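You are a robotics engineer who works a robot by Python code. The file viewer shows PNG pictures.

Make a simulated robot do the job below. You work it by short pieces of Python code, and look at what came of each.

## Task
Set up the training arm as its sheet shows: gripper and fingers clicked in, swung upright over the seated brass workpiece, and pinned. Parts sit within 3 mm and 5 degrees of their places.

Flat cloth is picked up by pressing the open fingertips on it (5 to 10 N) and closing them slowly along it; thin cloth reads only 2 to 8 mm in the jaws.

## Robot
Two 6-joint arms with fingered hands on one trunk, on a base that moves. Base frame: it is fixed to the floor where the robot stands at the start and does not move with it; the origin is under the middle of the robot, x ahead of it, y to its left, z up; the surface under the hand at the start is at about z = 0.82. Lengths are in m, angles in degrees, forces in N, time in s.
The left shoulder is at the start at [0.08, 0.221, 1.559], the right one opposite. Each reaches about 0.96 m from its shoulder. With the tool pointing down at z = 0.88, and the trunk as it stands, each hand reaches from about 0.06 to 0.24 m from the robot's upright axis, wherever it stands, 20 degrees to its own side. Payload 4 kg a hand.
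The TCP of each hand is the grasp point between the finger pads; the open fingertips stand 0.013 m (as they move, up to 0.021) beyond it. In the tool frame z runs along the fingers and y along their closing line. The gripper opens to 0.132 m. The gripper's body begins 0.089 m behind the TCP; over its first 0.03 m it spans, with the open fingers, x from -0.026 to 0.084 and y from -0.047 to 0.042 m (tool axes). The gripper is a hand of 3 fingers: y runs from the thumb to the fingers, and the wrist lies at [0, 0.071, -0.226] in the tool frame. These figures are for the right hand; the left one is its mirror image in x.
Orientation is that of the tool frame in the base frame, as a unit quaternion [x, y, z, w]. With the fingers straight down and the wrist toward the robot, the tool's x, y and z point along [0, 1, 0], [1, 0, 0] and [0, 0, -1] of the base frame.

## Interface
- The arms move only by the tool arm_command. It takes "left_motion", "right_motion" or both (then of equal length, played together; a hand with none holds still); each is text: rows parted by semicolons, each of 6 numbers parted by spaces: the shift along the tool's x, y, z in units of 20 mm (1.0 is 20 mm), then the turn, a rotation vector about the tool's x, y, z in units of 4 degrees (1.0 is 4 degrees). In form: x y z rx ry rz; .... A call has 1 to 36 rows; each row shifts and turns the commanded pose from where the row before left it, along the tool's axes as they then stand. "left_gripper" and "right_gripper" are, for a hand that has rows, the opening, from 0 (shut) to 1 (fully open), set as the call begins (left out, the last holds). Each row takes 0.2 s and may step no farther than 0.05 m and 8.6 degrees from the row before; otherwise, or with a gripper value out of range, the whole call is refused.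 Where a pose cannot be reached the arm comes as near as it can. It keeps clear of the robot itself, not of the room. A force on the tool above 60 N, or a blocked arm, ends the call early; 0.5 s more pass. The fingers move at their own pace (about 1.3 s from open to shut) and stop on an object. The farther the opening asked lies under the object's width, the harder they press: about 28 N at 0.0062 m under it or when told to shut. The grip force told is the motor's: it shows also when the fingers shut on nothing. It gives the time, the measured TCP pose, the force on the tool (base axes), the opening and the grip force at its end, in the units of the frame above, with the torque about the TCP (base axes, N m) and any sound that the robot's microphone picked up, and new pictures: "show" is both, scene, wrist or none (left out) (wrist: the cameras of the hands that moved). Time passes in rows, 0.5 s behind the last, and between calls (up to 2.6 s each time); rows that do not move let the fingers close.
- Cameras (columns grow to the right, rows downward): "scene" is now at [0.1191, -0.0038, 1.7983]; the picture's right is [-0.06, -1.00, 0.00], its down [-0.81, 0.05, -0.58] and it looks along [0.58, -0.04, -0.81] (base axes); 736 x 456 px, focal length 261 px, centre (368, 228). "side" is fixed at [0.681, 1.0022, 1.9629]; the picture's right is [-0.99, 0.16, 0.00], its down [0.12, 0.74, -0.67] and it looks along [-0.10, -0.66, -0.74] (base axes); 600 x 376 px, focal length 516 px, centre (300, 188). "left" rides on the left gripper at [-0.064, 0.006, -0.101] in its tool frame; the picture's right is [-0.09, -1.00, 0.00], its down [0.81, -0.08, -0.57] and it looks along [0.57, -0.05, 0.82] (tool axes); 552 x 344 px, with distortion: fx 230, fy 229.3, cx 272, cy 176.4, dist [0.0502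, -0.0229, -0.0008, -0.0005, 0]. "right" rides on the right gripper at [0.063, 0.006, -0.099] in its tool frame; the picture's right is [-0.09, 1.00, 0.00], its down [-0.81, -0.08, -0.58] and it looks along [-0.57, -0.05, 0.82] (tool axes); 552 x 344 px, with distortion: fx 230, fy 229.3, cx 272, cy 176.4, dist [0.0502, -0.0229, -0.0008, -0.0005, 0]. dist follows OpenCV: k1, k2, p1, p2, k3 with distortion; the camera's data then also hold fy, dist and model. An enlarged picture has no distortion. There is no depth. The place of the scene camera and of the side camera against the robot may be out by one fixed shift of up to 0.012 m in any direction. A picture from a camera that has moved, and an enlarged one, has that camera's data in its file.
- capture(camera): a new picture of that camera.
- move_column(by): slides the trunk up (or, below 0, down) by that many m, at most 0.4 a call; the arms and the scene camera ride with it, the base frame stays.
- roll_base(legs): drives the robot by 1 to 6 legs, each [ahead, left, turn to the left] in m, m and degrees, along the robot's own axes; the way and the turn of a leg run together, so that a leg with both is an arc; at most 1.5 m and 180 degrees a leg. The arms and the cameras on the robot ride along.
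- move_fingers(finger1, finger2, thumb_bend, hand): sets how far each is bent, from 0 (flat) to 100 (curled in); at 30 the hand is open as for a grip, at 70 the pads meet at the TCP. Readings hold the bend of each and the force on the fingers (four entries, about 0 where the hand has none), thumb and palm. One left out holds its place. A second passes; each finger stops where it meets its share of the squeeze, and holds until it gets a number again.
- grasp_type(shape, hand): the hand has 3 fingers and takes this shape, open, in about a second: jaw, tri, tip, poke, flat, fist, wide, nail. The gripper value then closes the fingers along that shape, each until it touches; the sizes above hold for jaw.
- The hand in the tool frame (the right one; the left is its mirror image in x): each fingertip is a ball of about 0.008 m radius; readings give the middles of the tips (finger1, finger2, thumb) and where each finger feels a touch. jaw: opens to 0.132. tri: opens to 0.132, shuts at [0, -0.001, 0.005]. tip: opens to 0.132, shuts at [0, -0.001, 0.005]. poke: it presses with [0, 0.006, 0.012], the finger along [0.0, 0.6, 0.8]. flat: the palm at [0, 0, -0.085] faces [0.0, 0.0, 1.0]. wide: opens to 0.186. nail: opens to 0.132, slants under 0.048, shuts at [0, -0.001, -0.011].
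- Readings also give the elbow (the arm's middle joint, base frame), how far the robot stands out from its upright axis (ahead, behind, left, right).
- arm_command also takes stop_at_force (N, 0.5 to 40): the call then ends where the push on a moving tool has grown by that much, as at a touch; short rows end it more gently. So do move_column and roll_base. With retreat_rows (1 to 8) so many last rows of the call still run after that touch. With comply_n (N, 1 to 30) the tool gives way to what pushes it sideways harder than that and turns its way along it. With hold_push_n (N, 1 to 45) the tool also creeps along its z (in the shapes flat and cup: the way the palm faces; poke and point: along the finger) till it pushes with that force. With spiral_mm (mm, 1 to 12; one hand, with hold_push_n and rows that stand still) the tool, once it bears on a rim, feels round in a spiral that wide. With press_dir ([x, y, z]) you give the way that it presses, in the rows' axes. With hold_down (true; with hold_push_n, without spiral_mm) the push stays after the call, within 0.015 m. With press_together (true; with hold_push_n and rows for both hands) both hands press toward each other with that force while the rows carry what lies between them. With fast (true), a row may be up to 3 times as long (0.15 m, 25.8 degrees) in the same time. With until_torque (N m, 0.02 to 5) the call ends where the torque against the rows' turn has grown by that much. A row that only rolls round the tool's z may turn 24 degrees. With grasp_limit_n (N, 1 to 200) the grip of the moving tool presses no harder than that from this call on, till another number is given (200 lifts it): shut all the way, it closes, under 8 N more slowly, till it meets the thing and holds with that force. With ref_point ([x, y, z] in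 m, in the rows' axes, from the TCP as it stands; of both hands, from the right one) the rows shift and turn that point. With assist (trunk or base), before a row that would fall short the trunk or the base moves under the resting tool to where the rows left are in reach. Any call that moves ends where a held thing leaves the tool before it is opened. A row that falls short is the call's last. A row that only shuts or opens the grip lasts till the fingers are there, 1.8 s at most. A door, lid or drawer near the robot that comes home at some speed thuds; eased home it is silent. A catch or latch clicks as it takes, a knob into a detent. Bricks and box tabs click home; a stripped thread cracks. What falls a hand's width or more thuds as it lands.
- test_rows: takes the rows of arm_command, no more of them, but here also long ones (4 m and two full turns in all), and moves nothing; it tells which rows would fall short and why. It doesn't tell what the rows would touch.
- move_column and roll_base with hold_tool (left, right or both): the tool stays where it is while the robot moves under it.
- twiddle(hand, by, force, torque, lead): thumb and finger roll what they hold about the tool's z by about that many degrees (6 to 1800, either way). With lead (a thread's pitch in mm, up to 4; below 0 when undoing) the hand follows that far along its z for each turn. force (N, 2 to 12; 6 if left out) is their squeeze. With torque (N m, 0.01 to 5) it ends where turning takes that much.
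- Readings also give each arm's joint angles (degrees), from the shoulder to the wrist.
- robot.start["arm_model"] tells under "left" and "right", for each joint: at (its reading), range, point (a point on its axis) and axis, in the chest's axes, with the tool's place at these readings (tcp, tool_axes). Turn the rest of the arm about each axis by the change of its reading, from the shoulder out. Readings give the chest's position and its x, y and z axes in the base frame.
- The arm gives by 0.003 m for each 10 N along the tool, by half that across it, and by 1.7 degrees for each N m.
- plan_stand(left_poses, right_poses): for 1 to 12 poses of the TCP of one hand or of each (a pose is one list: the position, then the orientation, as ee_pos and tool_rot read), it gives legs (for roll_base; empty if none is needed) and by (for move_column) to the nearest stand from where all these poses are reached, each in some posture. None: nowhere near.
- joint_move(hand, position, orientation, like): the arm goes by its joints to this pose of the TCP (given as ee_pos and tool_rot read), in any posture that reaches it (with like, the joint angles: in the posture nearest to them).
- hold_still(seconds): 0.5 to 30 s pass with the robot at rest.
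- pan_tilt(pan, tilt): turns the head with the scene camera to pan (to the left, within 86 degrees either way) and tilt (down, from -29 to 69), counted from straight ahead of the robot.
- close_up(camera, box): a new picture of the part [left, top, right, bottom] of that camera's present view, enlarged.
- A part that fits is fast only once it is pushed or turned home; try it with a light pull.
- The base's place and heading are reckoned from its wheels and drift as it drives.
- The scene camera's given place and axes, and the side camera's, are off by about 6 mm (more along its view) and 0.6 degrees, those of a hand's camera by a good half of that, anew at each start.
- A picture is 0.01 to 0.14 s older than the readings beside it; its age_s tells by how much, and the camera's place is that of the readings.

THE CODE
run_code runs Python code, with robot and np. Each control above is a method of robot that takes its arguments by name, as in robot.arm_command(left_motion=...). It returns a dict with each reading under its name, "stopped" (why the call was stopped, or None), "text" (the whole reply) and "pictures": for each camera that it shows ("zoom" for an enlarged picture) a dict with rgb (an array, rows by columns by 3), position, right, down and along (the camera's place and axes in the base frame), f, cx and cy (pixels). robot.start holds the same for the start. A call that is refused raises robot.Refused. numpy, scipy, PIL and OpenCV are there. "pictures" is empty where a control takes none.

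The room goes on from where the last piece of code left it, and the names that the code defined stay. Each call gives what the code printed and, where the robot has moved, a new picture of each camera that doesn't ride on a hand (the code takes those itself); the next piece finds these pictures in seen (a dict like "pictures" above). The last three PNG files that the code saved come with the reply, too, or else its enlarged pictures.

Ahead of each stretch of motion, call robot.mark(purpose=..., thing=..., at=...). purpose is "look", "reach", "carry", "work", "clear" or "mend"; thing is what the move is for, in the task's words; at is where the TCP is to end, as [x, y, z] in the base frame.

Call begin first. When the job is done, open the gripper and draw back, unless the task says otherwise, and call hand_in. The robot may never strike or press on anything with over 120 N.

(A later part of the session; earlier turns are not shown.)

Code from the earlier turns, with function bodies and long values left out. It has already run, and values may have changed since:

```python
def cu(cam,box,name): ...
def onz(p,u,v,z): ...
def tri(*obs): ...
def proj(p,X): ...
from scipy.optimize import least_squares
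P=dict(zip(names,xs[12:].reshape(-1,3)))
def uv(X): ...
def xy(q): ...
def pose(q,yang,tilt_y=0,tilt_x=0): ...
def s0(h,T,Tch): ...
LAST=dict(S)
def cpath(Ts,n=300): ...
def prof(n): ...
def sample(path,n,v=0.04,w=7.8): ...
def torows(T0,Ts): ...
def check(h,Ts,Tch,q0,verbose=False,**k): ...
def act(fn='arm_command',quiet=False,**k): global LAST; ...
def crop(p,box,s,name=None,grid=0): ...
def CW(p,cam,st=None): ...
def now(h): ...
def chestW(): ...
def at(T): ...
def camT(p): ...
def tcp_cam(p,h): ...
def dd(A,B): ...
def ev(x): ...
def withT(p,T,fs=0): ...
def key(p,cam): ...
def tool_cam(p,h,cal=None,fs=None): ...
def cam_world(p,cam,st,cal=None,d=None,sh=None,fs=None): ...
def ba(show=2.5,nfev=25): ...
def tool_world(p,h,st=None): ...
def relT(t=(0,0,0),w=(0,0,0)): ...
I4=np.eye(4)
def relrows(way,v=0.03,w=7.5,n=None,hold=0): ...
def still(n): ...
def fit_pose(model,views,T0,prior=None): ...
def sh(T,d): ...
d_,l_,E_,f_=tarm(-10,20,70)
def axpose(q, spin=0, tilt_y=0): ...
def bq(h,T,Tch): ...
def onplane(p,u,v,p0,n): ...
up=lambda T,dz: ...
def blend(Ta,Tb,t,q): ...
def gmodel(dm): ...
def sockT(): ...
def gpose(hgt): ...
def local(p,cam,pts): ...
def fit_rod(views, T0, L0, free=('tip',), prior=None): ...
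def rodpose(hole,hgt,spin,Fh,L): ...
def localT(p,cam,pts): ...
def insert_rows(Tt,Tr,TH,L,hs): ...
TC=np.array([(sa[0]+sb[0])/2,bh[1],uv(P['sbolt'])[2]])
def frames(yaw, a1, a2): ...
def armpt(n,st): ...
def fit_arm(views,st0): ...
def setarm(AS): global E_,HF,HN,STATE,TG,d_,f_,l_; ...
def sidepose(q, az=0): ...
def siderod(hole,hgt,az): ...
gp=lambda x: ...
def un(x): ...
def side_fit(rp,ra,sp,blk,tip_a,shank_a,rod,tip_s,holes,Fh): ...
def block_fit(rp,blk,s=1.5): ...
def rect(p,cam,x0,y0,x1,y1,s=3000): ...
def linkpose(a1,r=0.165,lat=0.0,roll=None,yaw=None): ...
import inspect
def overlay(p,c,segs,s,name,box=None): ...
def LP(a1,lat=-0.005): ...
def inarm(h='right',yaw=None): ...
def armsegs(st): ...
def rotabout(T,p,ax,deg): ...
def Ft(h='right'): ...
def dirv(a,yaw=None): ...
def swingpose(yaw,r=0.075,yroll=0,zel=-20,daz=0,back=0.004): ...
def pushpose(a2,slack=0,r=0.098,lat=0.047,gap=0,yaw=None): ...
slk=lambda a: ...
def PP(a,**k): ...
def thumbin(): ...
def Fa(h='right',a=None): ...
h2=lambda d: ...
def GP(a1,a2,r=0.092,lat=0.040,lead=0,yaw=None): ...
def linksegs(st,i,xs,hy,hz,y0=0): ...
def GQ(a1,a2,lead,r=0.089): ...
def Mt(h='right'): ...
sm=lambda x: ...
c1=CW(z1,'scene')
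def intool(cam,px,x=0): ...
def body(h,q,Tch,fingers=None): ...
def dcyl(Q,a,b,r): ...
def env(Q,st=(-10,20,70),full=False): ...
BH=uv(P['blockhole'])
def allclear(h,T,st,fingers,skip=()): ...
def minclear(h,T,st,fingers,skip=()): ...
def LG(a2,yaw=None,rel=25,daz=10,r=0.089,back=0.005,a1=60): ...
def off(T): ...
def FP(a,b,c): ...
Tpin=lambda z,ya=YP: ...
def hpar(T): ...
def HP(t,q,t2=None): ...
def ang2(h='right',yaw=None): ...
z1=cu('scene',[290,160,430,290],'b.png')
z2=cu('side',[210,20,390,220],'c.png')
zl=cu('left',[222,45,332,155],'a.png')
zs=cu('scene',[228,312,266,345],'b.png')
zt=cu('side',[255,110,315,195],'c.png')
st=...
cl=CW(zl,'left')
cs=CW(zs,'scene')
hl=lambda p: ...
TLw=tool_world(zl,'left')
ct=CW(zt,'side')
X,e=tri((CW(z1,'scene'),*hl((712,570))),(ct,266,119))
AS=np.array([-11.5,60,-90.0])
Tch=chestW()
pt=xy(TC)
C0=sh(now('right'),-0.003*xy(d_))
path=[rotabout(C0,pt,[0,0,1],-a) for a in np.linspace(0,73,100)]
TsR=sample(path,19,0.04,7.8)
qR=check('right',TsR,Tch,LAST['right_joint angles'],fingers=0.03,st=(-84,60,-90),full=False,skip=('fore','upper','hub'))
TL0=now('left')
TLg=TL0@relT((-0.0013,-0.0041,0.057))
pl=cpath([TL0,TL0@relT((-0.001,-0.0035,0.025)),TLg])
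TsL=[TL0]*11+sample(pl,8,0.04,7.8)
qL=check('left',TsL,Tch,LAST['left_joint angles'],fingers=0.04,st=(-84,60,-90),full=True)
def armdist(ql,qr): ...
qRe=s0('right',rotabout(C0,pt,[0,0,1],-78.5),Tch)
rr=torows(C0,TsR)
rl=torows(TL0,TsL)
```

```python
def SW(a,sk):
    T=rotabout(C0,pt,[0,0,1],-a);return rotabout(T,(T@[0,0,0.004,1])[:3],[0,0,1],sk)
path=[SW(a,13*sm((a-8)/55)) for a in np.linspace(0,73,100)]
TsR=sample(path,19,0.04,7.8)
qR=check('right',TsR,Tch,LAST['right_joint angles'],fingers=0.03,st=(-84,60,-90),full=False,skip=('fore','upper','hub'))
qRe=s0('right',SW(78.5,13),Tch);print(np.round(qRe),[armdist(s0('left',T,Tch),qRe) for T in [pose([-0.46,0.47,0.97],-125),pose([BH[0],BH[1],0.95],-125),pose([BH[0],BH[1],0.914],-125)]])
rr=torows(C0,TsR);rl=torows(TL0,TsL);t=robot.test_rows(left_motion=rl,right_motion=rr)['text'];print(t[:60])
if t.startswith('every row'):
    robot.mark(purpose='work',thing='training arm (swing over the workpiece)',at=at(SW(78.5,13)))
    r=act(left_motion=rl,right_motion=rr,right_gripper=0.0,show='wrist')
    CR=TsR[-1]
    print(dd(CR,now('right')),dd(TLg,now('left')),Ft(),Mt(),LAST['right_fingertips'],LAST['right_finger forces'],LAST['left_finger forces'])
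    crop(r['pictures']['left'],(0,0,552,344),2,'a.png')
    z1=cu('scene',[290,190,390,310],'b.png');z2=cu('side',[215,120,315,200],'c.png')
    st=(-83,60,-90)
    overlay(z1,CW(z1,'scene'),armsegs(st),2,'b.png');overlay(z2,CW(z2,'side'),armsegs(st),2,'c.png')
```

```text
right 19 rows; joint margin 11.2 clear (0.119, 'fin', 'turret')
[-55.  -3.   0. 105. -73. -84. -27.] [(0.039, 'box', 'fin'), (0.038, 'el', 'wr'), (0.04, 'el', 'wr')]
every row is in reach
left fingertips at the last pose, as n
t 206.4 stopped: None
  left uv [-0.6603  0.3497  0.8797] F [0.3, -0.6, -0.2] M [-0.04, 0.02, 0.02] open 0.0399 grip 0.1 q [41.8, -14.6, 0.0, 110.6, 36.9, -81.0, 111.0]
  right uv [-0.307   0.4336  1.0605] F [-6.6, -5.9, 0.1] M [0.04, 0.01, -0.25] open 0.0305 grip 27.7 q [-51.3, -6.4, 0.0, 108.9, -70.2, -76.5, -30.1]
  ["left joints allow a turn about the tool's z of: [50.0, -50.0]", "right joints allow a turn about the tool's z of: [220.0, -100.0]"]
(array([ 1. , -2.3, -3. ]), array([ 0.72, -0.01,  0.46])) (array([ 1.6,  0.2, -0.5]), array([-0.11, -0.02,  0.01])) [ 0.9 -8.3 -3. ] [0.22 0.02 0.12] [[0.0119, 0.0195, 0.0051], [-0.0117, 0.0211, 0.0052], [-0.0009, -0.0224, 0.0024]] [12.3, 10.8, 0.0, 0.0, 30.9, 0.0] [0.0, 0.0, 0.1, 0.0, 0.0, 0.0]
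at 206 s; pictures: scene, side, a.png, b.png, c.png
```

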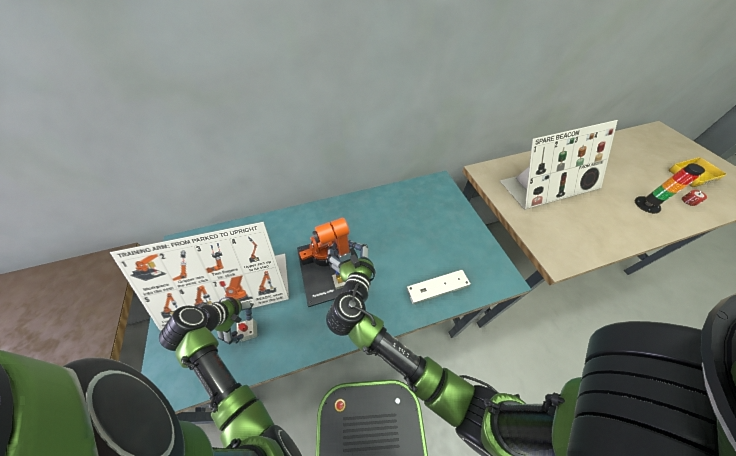

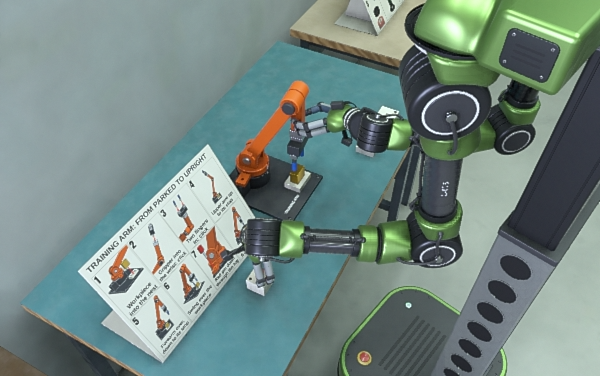

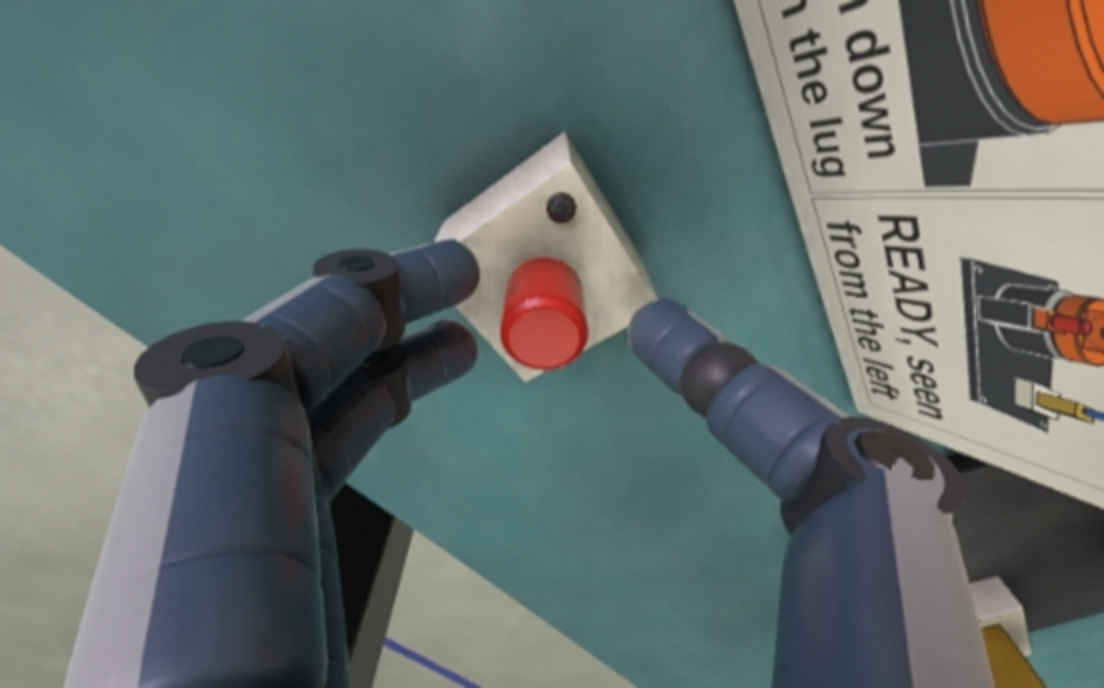

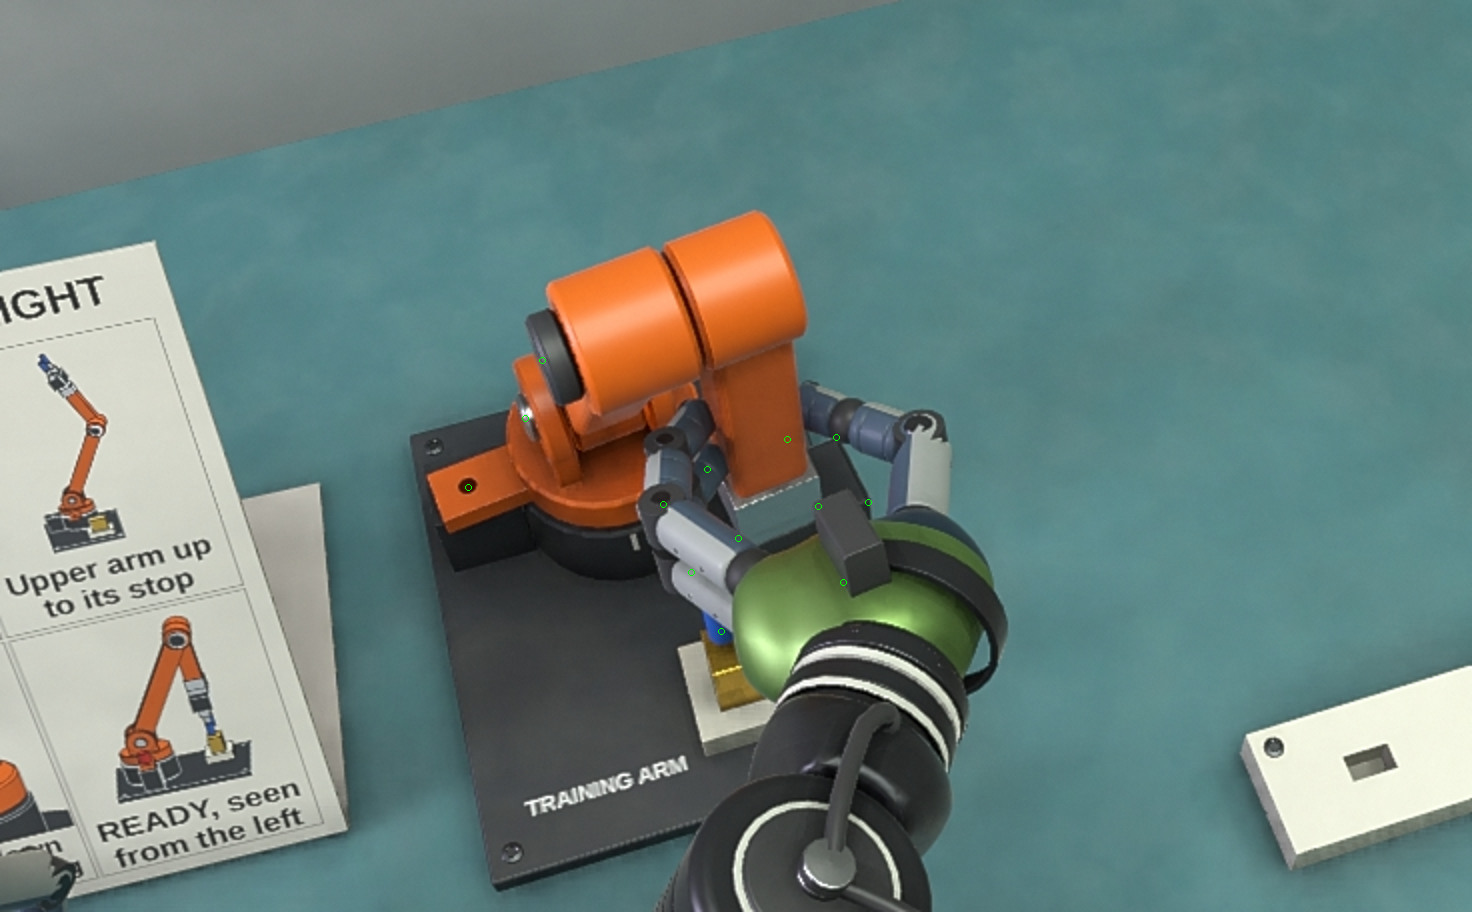

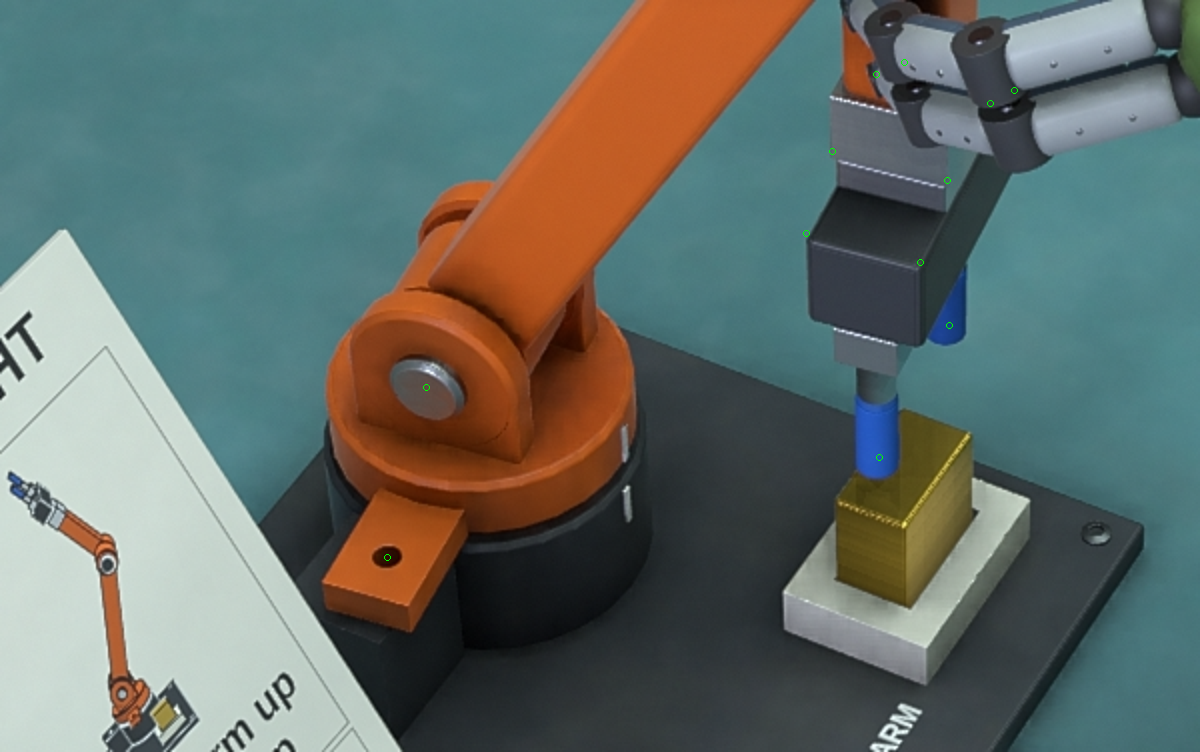

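```python
import cv2
def blob(p,c,R,thr=None,ch=0):
    im=p['rgb'].astype(float)[...,ch];yy,xx=np.mgrid[:im.shape[0],:im.shape[1]];m=np.hypot(xx-c[0],yy-c[1])<R
    ring=m&(np.hypot(xx-c[0],yy-c[1])>R*0.8);bg=np.median(im[ring]);lo=np.percentile(im[m],8)
    t=(bg+lo)/2 if thr is None else bg-(bg-lo)*thr
    w=np.clip((t-im)/((bg-lo)*0.25)+0.5,0,1)*m
    return np.array([(w*xx).sum()/w.sum(),(w*yy).sum()/w.sum()]),round(float(np.sqrt(w.sum()/np.pi)),2)
bh_px,rb=blob(zt,(100,317),12);lh_px,rl_=blob(zt,(237,281),12,thr=0.35);print(bh_px,rb,lh_px,rl_)
ct=CW(zt,'side');print('side cam uv',uv(ct['position']))
BHs=onz(ct,*bh_px,0.8818);print('block hole (side)',uv(BHs),'lug then',uv(onz(ct,*lh_px,0.8953)))
def lugoff(show=True):
    z=cu('side',[222,150,282,192],'c.png');c=CW(z,'side');g=proj(c,BHs+[0,0,0.0135])
    im=z['rgb'][...,0].astype(float);yy,xx=np.mgrid[:im.shape[0],:im.shape[1]]
    sm_=cv2.GaussianBlur(im,(0,0),4);sm_[np.hypot(xx-g[0]-8,yy-g[1]-3)>24]=999;y0,x0=np.unravel_index(sm_.argmin(),im.shape)
    p,r_=blob(z,(x0,y0),17,thr=0.35);X=uv(onz(c,*p,0.8953))-uv(BHs)
    # remove the part along the line of sight (height error), keeping the radius fixed
    los=uv(BHs)-uv(c['position']);dv=X[1]-X[0]*los[1]/los[0]
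    print('lug px',np.round(p,1),r_,'goal',np.round(g,1),'offset mm',np.round(X[:2]*1000,2),'v along-sight-free',round(dv*1000,2))
    return X,z
X,z=lugoff()
zs2=cu('scene',[296,240,340,272],'b.png')
zl=cu('left',[222,100,332,210],'a.png');crop(zl,(0,0,552,347),2,'a.png')
```

```text
[100.0802 316.4015] 5.82 [236.6453 280.4631] 6.0
side cam uv [-1.2166 -0.051   1.9581]
block hole (side) [-0.4296  0.562   0.8818] lug then [-0.3728  0.4935  0.8953]
lug px [213.5 261.3] 12.45 goal [186.4 253.4] offset mm [ 0.95 -9.26] v along-sight-free -10.0
at 206 s; pictures: c.png, b.png, a.png
```

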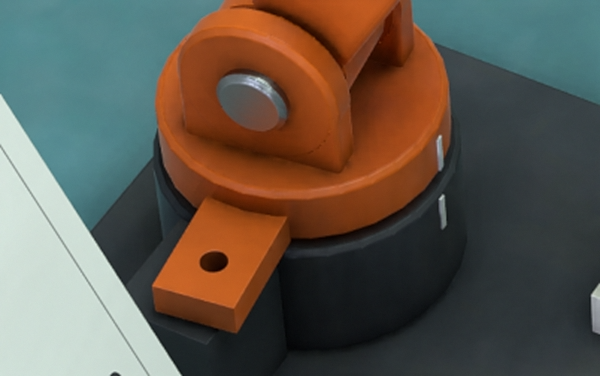

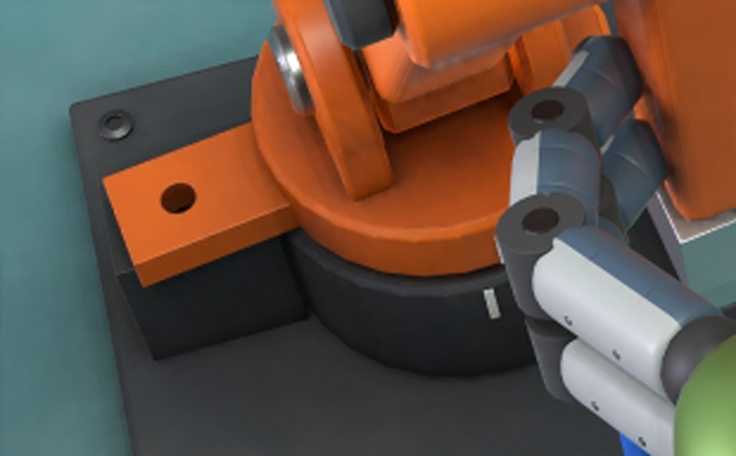

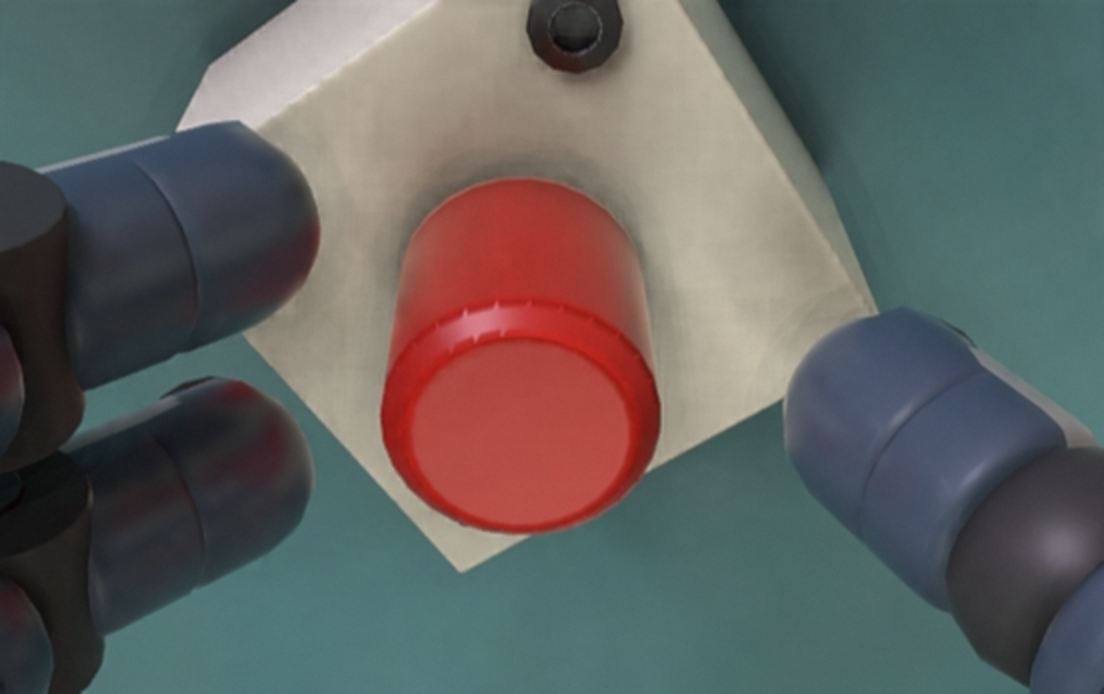

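```python
ctl=tool_cam(zl,'left')
# ring at the foot of the chamfer (22 mm) and the flat top
def ringfit(c,pts,R=None,x0=(0,0,0)):
    def f(x):
        r_=x[3] if R is None else R;o=[]
        for p in pts:
            X=onz(c,*p,x[2]);o.append(np.hypot(X[0]-x[0],X[1]-x[1])-r_)
        return np.array(o)*1000
    s=least_squares(f,np.r_[x0,0.01] if R is None else np.array(x0,float));return np.round(s.x,4),np.round(s.fun,2)
print(ringfit(ctl,[hl(p) for p in [(382,412),(661,412),(520,301),(420,334),(618,332)]],0.011,(0,0,-0.003)))
print(ringfit(ctl,[hl(p) for p in [(412,432),(630,432),(520,339),(521,527)]],0.0085,(0,0,-0.005)))
print(ringfit(ctl,[hl(p) for p in [(527,178),(412,236),(638,238),(460,193),(590,192)]],0.011,(0,0,0.018)))
for z_ in (-0.007,-0.005,-0.003): print(np.round(onz(ctl,*hl((521,436)),z_),4))
print(LAST['left_fingertips'],LAST['left_ee_pos'])
```

```text
(array([-0.0006,  0.0021, -0.0034]), array([-0.06,  0.01, -0.1 ,  0.13,  0.02]))
(array([-0.0013,  0.0021, -0.0064]), array([-0.14, -0.14,  0.15,  0.13]))
(array([-0.0041,  0.0021,  0.0109]), array([-0.05,  0.01, -0.03, -0.01,  0.08]))
[-0.0018  0.0022 -0.007 ]
[-0.0005  0.0021 -0.005 ]
[ 0.0008  0.0019 -0.003 ]
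[[-0.0121, 0.0271, 0.0045], [0.0125, 0.0275, 0.0049], [-0.0002, -0.0282, 0.0042]] [0.6733, 0.324, 0.8797]
at 206 s; pictures: none, as the robot has not moved
```

```python
n=7;k=prof(n)/prof(n)[-1]
TsR=[rotabout(CR,pt,[0,0,1],-7.7*x) for x in k]
r=act(right_motion=torows(CR,TsR),left_motion=torows(I4,[relT((-0.0008,0,0))]*n),left_gripper=0.0,grasp_limit_n=18,show='wrist')
CR=TsR[-1]
print(dd(CR,now('right')),Ft(),Mt(),LAST['right_fingertips'],LAST['right_finger forces'])
print('left',Ft('left'),LAST['left_fingertips'],LAST['left_finger forces'],LAST.get('left_touch'))
X,z=lugoff()
zs2=cu('scene',[296,240,340,272],'b.png')
zl=cu('left',[222,100,332,210],'a.png');crop(zl,(0,0,552,347),2,'a.png')
```

```text
t 208.5 stopped: None
  left uv [-0.6622  0.3509  0.8773] F [0.1, 1.0, 0.6] M [0.02, -0.02, 0.01] open 0.0152 grip 14.9 q [42.0, -14.4, 0.0, 110.3, 37.0, -81.1, 110.8]
  right uv [-0.3228  0.4273  1.06  ] F [-8.4, -4.2, 1.7] M [-0.01, 0.0, -0.16] open 0.0293 grip 18.0 q [-56.8, -1.9, 0.0, 104.1, -73.7, -88.5, -25.8]
  ["left joints allow a turn about the tool's z of: [50.0, -50.0]", "right joints allow a turn about the tool's z of: [210.0, -130.0]"]
(array([ 1.2, -3.6, -2.1]), array([ 0.63, -0.17,  0.43])) [-0.2 -8.3 -4.8] [ 0.15 -0.01  0.05] [[0.0117, 0.0189, 0.0054], [-0.0116, 0.0198, 0.0042], [-0.0006, -0.0242, 0.0038]] [8.0, 5.8, 0.1, 0.0, 21.8, 0.0]
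left [-0.4  0.9 -0.6] [[-0.012, 0.0132, 0.0045], [0.012, 0.0145, 0.0049], [-0.0009, -0.0149, 0.0034]] [7.0, 7.0, 0.0, 0.0, 13.2, 0.1] [[-0.0066, 0.0093, 0.0053], [0.0072, 0.0109, 0.0054], [0.0011, -0.0094, 0.0031]]
lug px [188.9 253.1] 12.45 goal [186.4 253.4] offset mm [ 0.36 -0.56] v along-sight-free -0.83
at 208 s; pictures: scene, side, c.png, b.png, a.png
```

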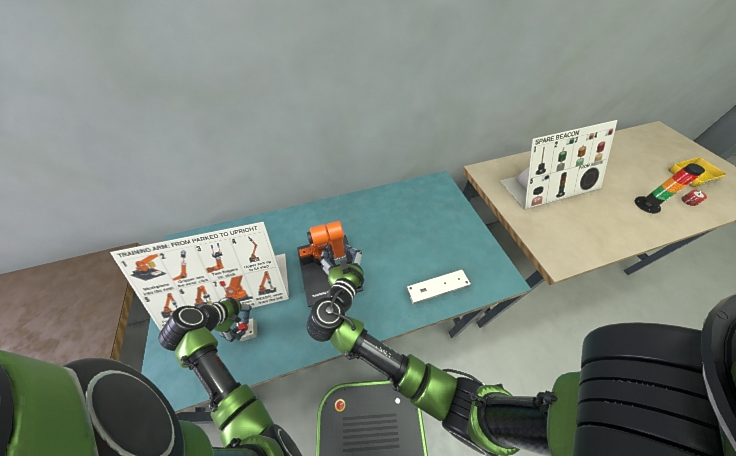

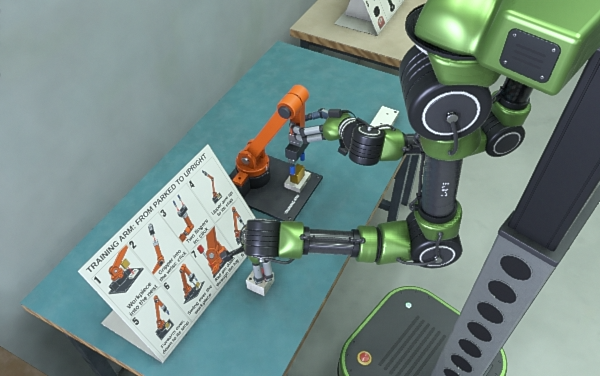

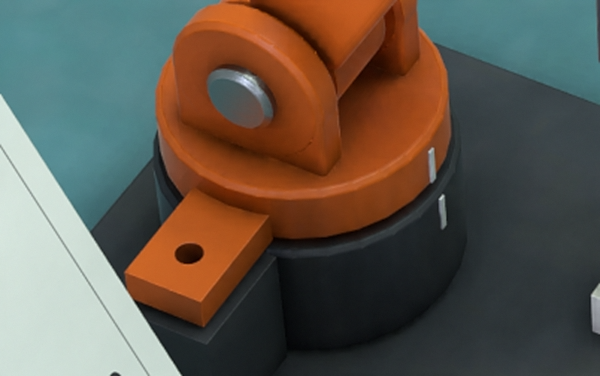

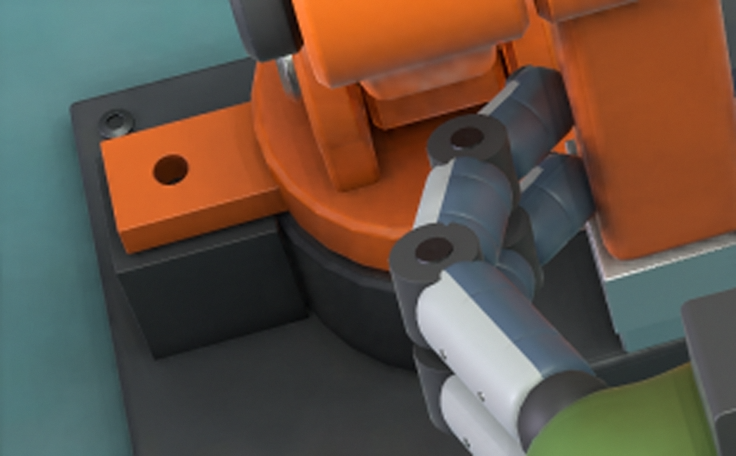

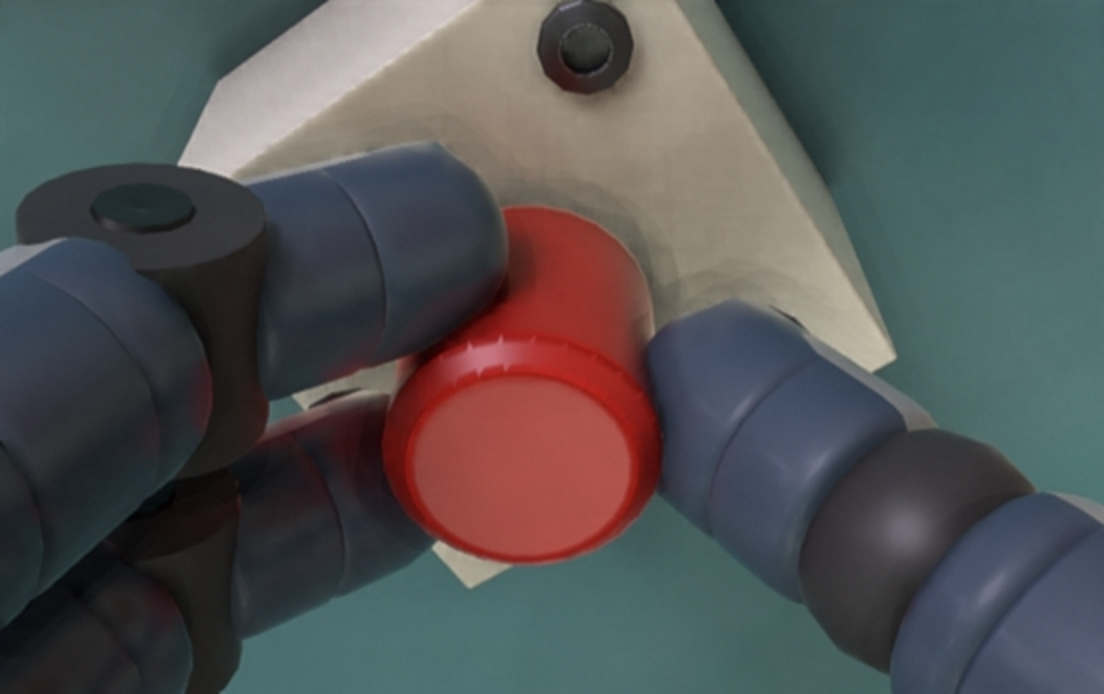

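```python
zz=cu('scene',[290,235,350,275],'b.png')
cz=CW(zz,'scene');print([ (n,np.round(proj(cz,P[n]),1)) for n in ['screwA','screwB','blockhole']],np.round(proj(cz,P['blockhole']+[0,0,0.014]),1))
g=proj(cz,P['blockhole']+[0,0,0.014]);p,r_=blob(zz,g,19,thr=0.35);p,r_=blob(zz,p,19,thr=0.35);print(p,r_)
crop(zz,(100,80,300,260),6,'b.png')
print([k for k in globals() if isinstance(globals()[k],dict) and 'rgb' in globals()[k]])
```

```text
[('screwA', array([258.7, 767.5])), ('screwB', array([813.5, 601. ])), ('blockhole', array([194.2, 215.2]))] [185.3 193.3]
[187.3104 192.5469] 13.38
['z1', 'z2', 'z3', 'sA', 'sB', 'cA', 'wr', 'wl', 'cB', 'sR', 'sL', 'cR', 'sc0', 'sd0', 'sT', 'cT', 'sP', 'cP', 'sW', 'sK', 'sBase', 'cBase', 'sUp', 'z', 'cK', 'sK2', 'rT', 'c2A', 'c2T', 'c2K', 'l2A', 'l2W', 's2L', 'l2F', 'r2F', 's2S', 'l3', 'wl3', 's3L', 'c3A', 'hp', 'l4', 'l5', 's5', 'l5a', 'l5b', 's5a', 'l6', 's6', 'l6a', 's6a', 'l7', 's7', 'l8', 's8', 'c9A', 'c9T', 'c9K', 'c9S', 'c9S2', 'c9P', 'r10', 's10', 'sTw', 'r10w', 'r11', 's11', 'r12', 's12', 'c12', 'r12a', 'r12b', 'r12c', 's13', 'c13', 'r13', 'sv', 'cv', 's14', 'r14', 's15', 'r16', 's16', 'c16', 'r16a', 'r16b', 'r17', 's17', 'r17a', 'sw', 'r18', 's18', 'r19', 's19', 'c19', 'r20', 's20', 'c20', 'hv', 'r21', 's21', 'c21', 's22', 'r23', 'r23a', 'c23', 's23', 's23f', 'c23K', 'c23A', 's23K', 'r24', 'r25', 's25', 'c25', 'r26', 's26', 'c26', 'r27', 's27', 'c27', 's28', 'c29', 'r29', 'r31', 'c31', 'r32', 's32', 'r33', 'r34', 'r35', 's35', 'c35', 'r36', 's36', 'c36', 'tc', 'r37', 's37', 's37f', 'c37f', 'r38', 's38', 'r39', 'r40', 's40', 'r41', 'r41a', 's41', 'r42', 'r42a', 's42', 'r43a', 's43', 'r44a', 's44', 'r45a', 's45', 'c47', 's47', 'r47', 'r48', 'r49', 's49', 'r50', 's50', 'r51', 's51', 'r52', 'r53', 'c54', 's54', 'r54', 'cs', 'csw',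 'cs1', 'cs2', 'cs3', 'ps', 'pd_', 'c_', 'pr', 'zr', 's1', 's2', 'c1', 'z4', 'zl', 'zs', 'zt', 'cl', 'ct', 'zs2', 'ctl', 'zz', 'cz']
at 208 s; pictures: b.png
```

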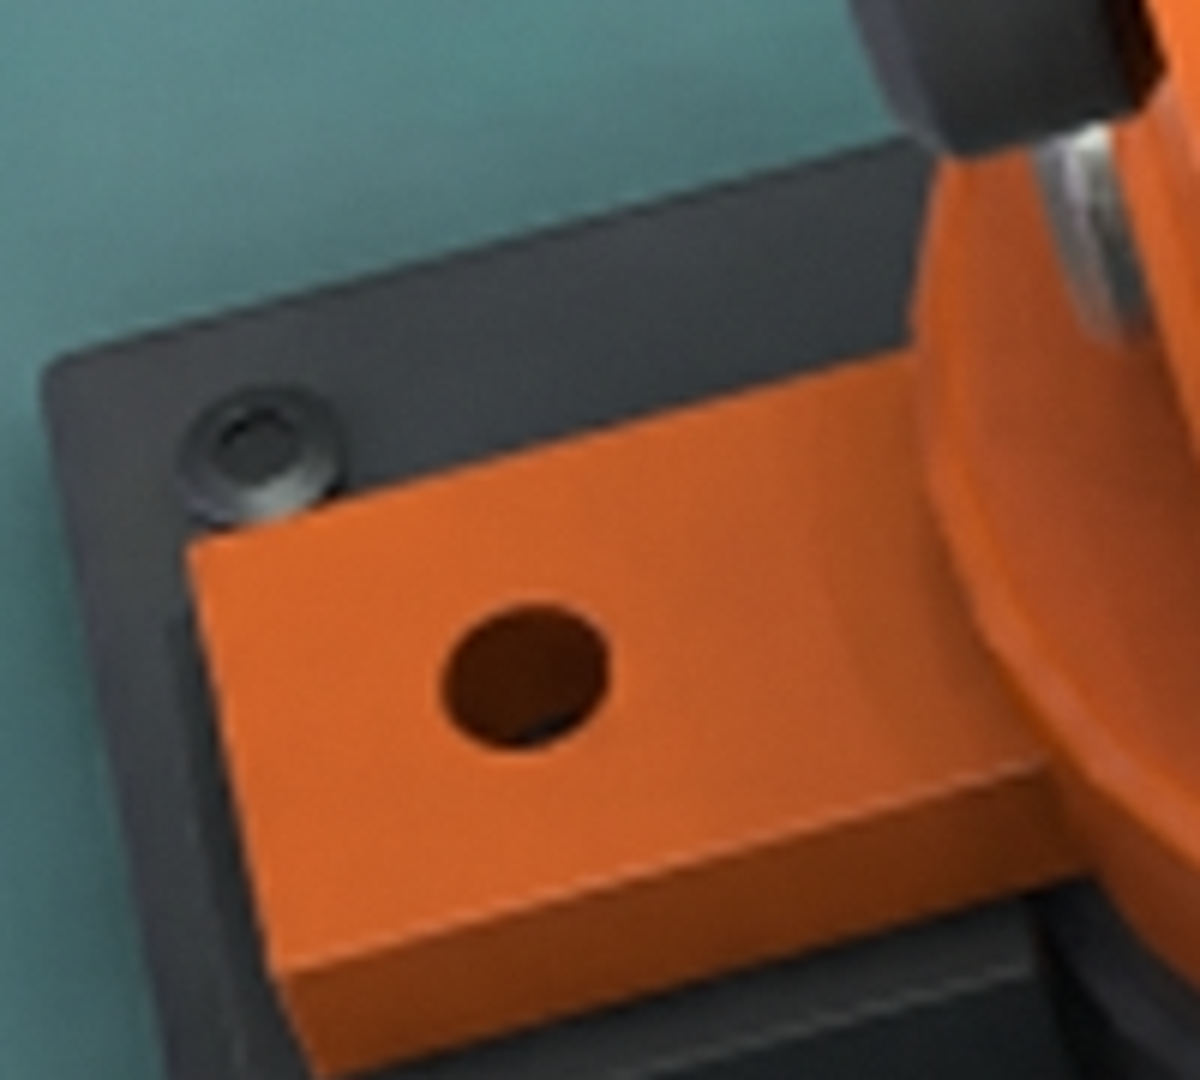

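```python
crop(c1,(140,290,215,375),12,'a.png')
pb_,r_=blob(c1,(175,329),8);print(pb_,r_)
ps1,_=blob(c1,(159.3,310.5),3.2);print(ps1)
ps2,_=blob(zz,(142.2,153.5),8);print(ps2)
zs_=0.8345;print(uv(P['screwA']))
zs_=P['screwA'][2]
S1=onz(c1,*ps1,zs_);S2=onz(cz,*ps2,zs_);B1=onz(c1,*pb_,0.8818);L2=onz(cz,*p,0.8958)
print(uv(S1),uv(S2),uv(B1),uv(L2),'offset mm',np.round(uv((L2-S2)-(B1-S1))*1000,2))
```

```text
[174.8958 328.333 ] 3.79
[159.     309.6215]
[141.8067 150.5378]
[-0.4474  0.3931  0.8339]
[-0.4475  0.6227  0.8339] [-0.4478  0.6232  0.8339] [-0.4295  0.5626  0.8818] [-0.4291  0.5616  0.8958] offset mm [ 0.73 -1.54 14.  ]
at 208 s; pictures: a.png
```

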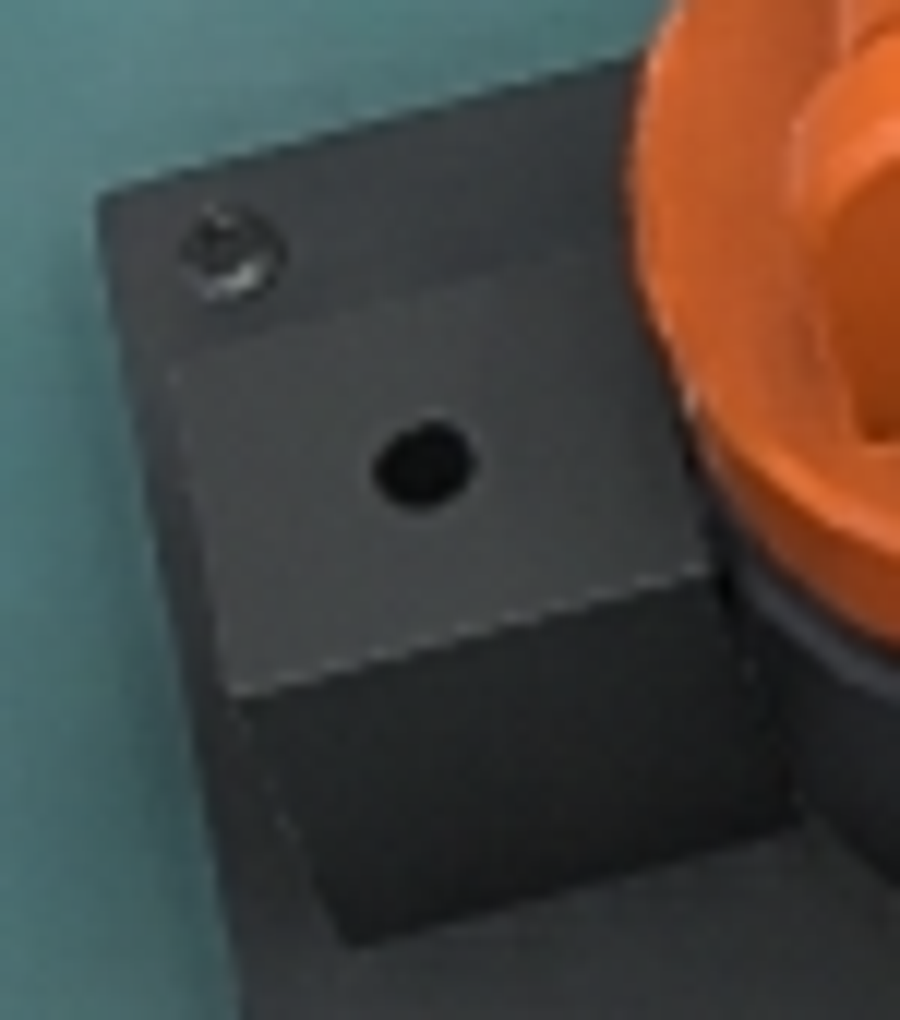

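```python
n=7;k=prof(n)/prof(n)[-1]
TsR=[rotabout(CR,pt,[0,0,1],-0.75*min(1,x*1.6)) for x in k]
TL0=now('left');TsL=[up(TL0,z_) for z_ in (0.002,0.007,0.015,0.025,0.036,0.046,0.052)]
robot.mark(purpose='carry',thing='red pin',at=at(pose([BH[0],BH[1],0.914],-125)))
r=act(right_motion=torows(CR,TsR),left_motion=torows(TL0,TsL),show='wrist')
CR=TsR[-1]
print(dd(CR,now('right')),Ft(),Mt(),LAST['right_fingertips'],LAST['right_finger forces'])
print('left',Ft('left'),LAST['left_fingertips'],LAST['left_finger forces'],LAST.get('left_touch'))
X,z=lugoff()
zp=cu('scene',[212,305,266,350],'b.png')
zl=cu('left',[222,80,332,210],'a.png');crop(zl,(0,0,552,347),2,'a.png')
```

```text
t 210.4 stopped: None
  left uv [-0.6619  0.351   0.9312] F [0.5, -0.6, 0.1] M [-0.01, 0.0, -0.01] open 0.0149 grip 15.0 q [42.0, -13.9, 0.0, 118.7, 36.5, -88.1, 116.1]
  right uv [-0.324   0.4273  1.0611] F [-9.7, -3.3, 1.1] M [-0.03, -0.03, -0.15] open 0.0293 grip 17.8 q [-57.0, -1.5, 0.0, 103.7, -73.8, -89.3, -25.6]
  ["left joints allow a turn about the tool's z of: [40.0, -50.0]", "right joints allow a turn about the tool's z of: [210.0, -130.0]"]
(array([-0.1, -4.1, -2. ]), array([ 0.52, -0.06,  0.33])) [ 0.9 -8.4 -5.9] [ 0.14 -0.04  0.05] [[0.0117, 0.0189, 0.0054], [-0.0116, 0.0198, 0.0042], [-0.0006, -0.0242, 0.0038]] [8.0, 5.8, 0.0, 0.0, 22.0, 0.1]
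left [-0.3 -0.7 -0.1] [[-0.012, 0.0132, 0.0045], [0.012, 0.0145, 0.0049], [-0.0009, -0.0149, 0.0034]] [7.0, 7.7, 0.1, 0.0, 13.8, 0.0] [[-0.0078, 0.0096, 0.0048], [0.0078, 0.011, 0.0036], [0.0016, -0.0087, 0.0031]]
lug px [187.5 252.7] 12.5 goal [186.4 253.4] offset mm [ 0.34 -0.07] v along-sight-free -0.33
at 210 s; pictures: scene, side, c.png, b.png, a.png
```

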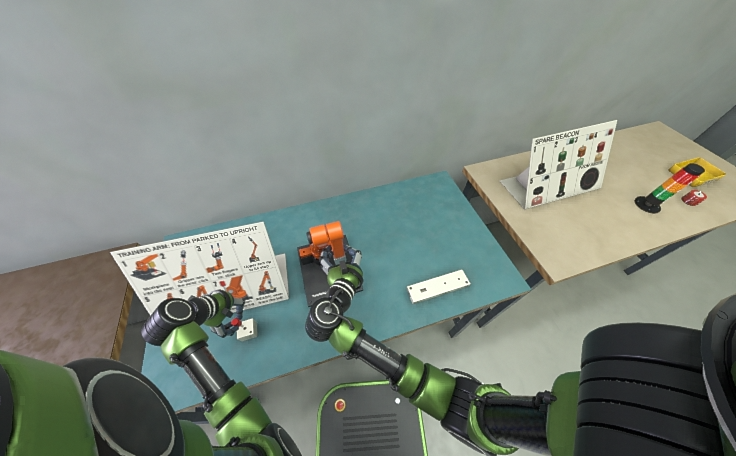

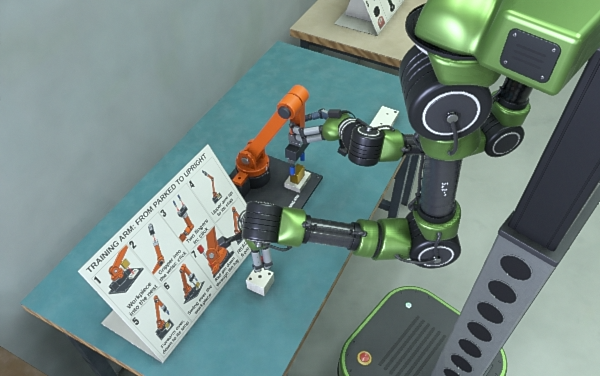

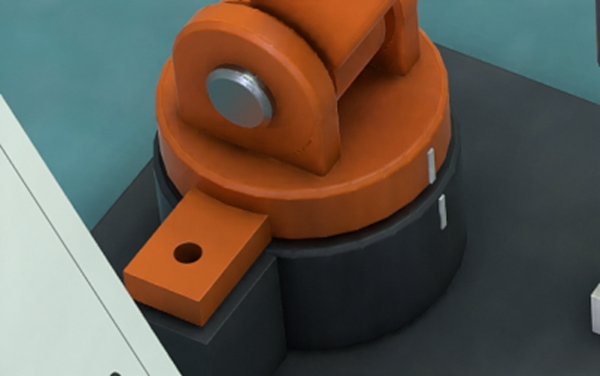

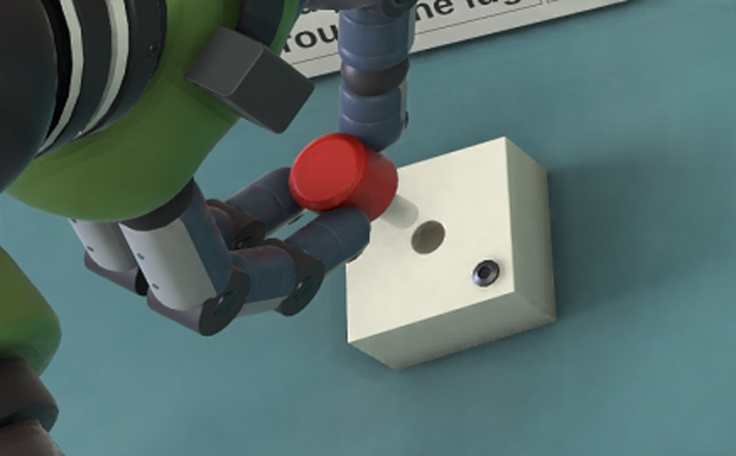

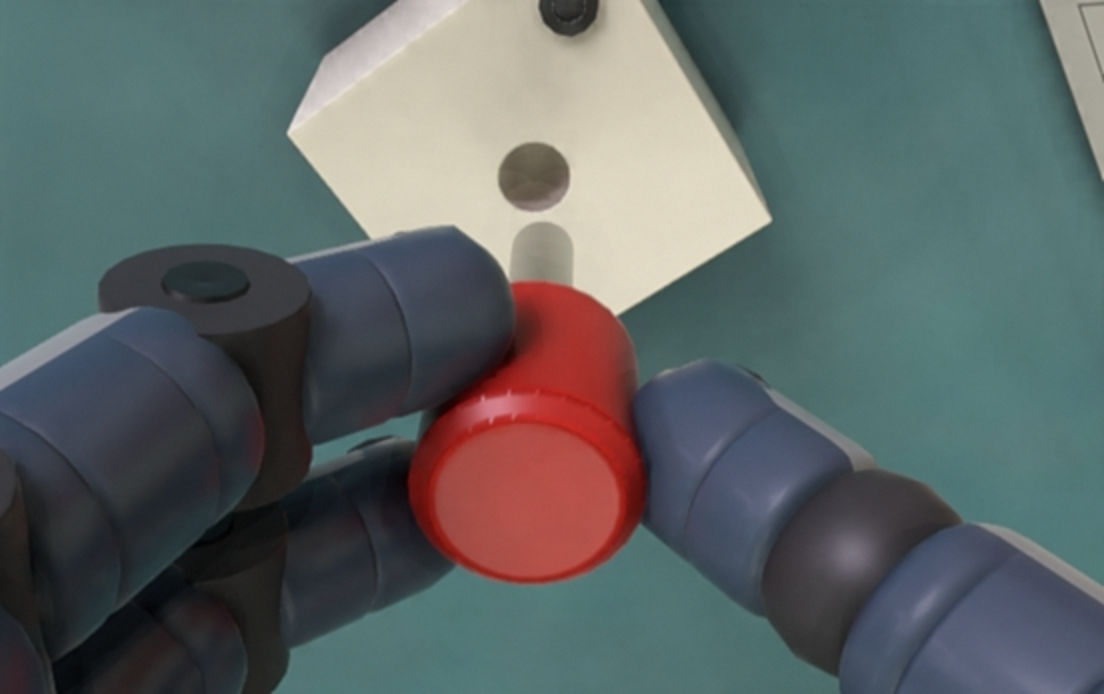

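```python
zl2=cu('left',[247,100,307,190],'a.png');crop(zl2,(0,0,552,347),2,'a.png')
ctl=tool_cam(zl,'left');cl=CW(zl,'left');cs=CW(zp,'scene');TLw=tool_world(zl,'left')
print(ringfit(ctl,[hl(p) for p in [(409,484),(646,484),(527,390),(445,418),(608,416),(529,584)]],0.011,(0,0,-0.003)))
hole_l=hl((534.5,176.5));Xh,e=tri((cl,*hole_l),(cs,428,237));print('hole',uv(Xh),e,np.round((np.linalg.inv(TLw)@np.r_[Xh,1])[:3],4))
Xt,e=tri((cl,*hl((527,501))),(cs,326,171));print('top',uv(Xt),e,np.round((np.linalg.inv(TLw)@np.r_[Xt,1])[:3],4))
Xp,e=tri((cl,*hl((542.5,251))),(cs,405,214));print('tip',uv(Xp),e,np.round((np.linalg.inv(TLw)@np.r_[Xp,1])[:3],4))
for z_ in (0.045,0.048,0.051,0.054):
    a=onz(ctl,*hl((512,251)),z_);b=onz(ctl,*hl((573,251)),z_);t_=onz(ctl,*hl((543,222)),z_);print(z_,np.round((a+b)/2,4),round(np.linalg.norm(a-b),4),np.round(t_,4))
for z_ in (0.069,0.071,0.073):
    a=onz(ctl,*hl((499,177)),z_);b=onz(ctl,*hl((570,177)),z_);print('hole',np.round(onz(ctl,*hole_l,z_),4),round(np.linalg.norm(a-b),4))
for z_ in (0.016,0.018,0.02): print('head foot',np.round(onz(ctl,*hl((545,282)),z_),4))
```

```text
(array([ 0.0019,  0.0017, -0.0042]), array([ 0.07,  0.07, -0.04, -0.02, -0.02, -0.06]))
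hole [-0.6587  0.3622  0.8584] [0.001, 0.001] [-0.0006  0.0016  0.0724]
top [-0.6577  0.3601  0.9369] [0.0011, 0.0011] [ 0.0015  0.0029 -0.0061]
tip [-0.6569  0.3624  0.8816] [0.0008, 0.0008] [0.0007 0.0004 0.0492]
0.045 [-0.0011 -0.0001  0.045 ] 0.0076 [-0.0048  0.0002  0.045 ]
0.048 [ 0.0002 -0.0003  0.048 ] 0.0078 [-0.0036  0.      0.048 ]
0.051 [ 0.0015 -0.0005  0.051 ] 0.0079 [-0.0024 -0.0001  0.051 ]
0.054 [ 0.0028 -0.0007  0.054 ] 0.0081 [-0.0012 -0.0003  0.054 ]
hole [-0.0018  0.0007  0.069 ] 0.01
hole [-0.001   0.0006  0.071 ] 0.0101
hole [-0.0003  0.0005  0.073 ] 0.0102
head foot [-0.0102  0.001   0.016 ]
head foot [-0.0092  0.0009  0.018 ]
head foot [-0.0083  0.0007  0.02  ]
at 210 s; pictures: a.png
```

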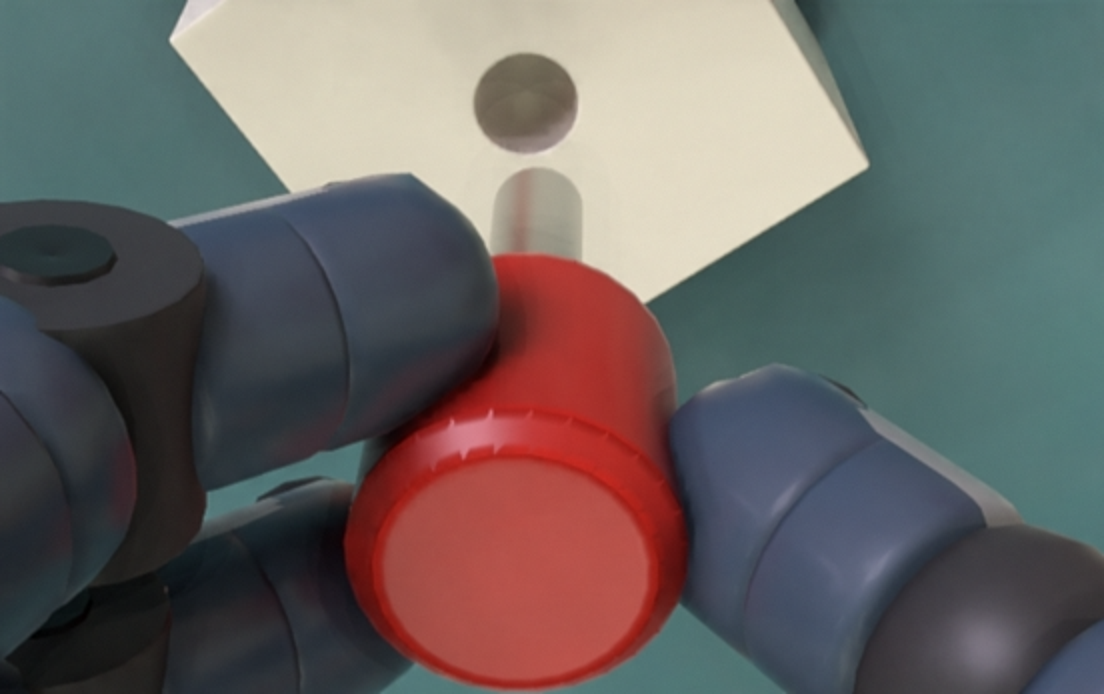

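```python
b1=cu('scene',[325,255,365,290],'a.png');b2=cu('side',[315,95,375,145],'b.png');b3=cu('side',[185,135,255,215],'c.png')
```

```text
at 210 s; pictures: a.png, b.png, c.png
```

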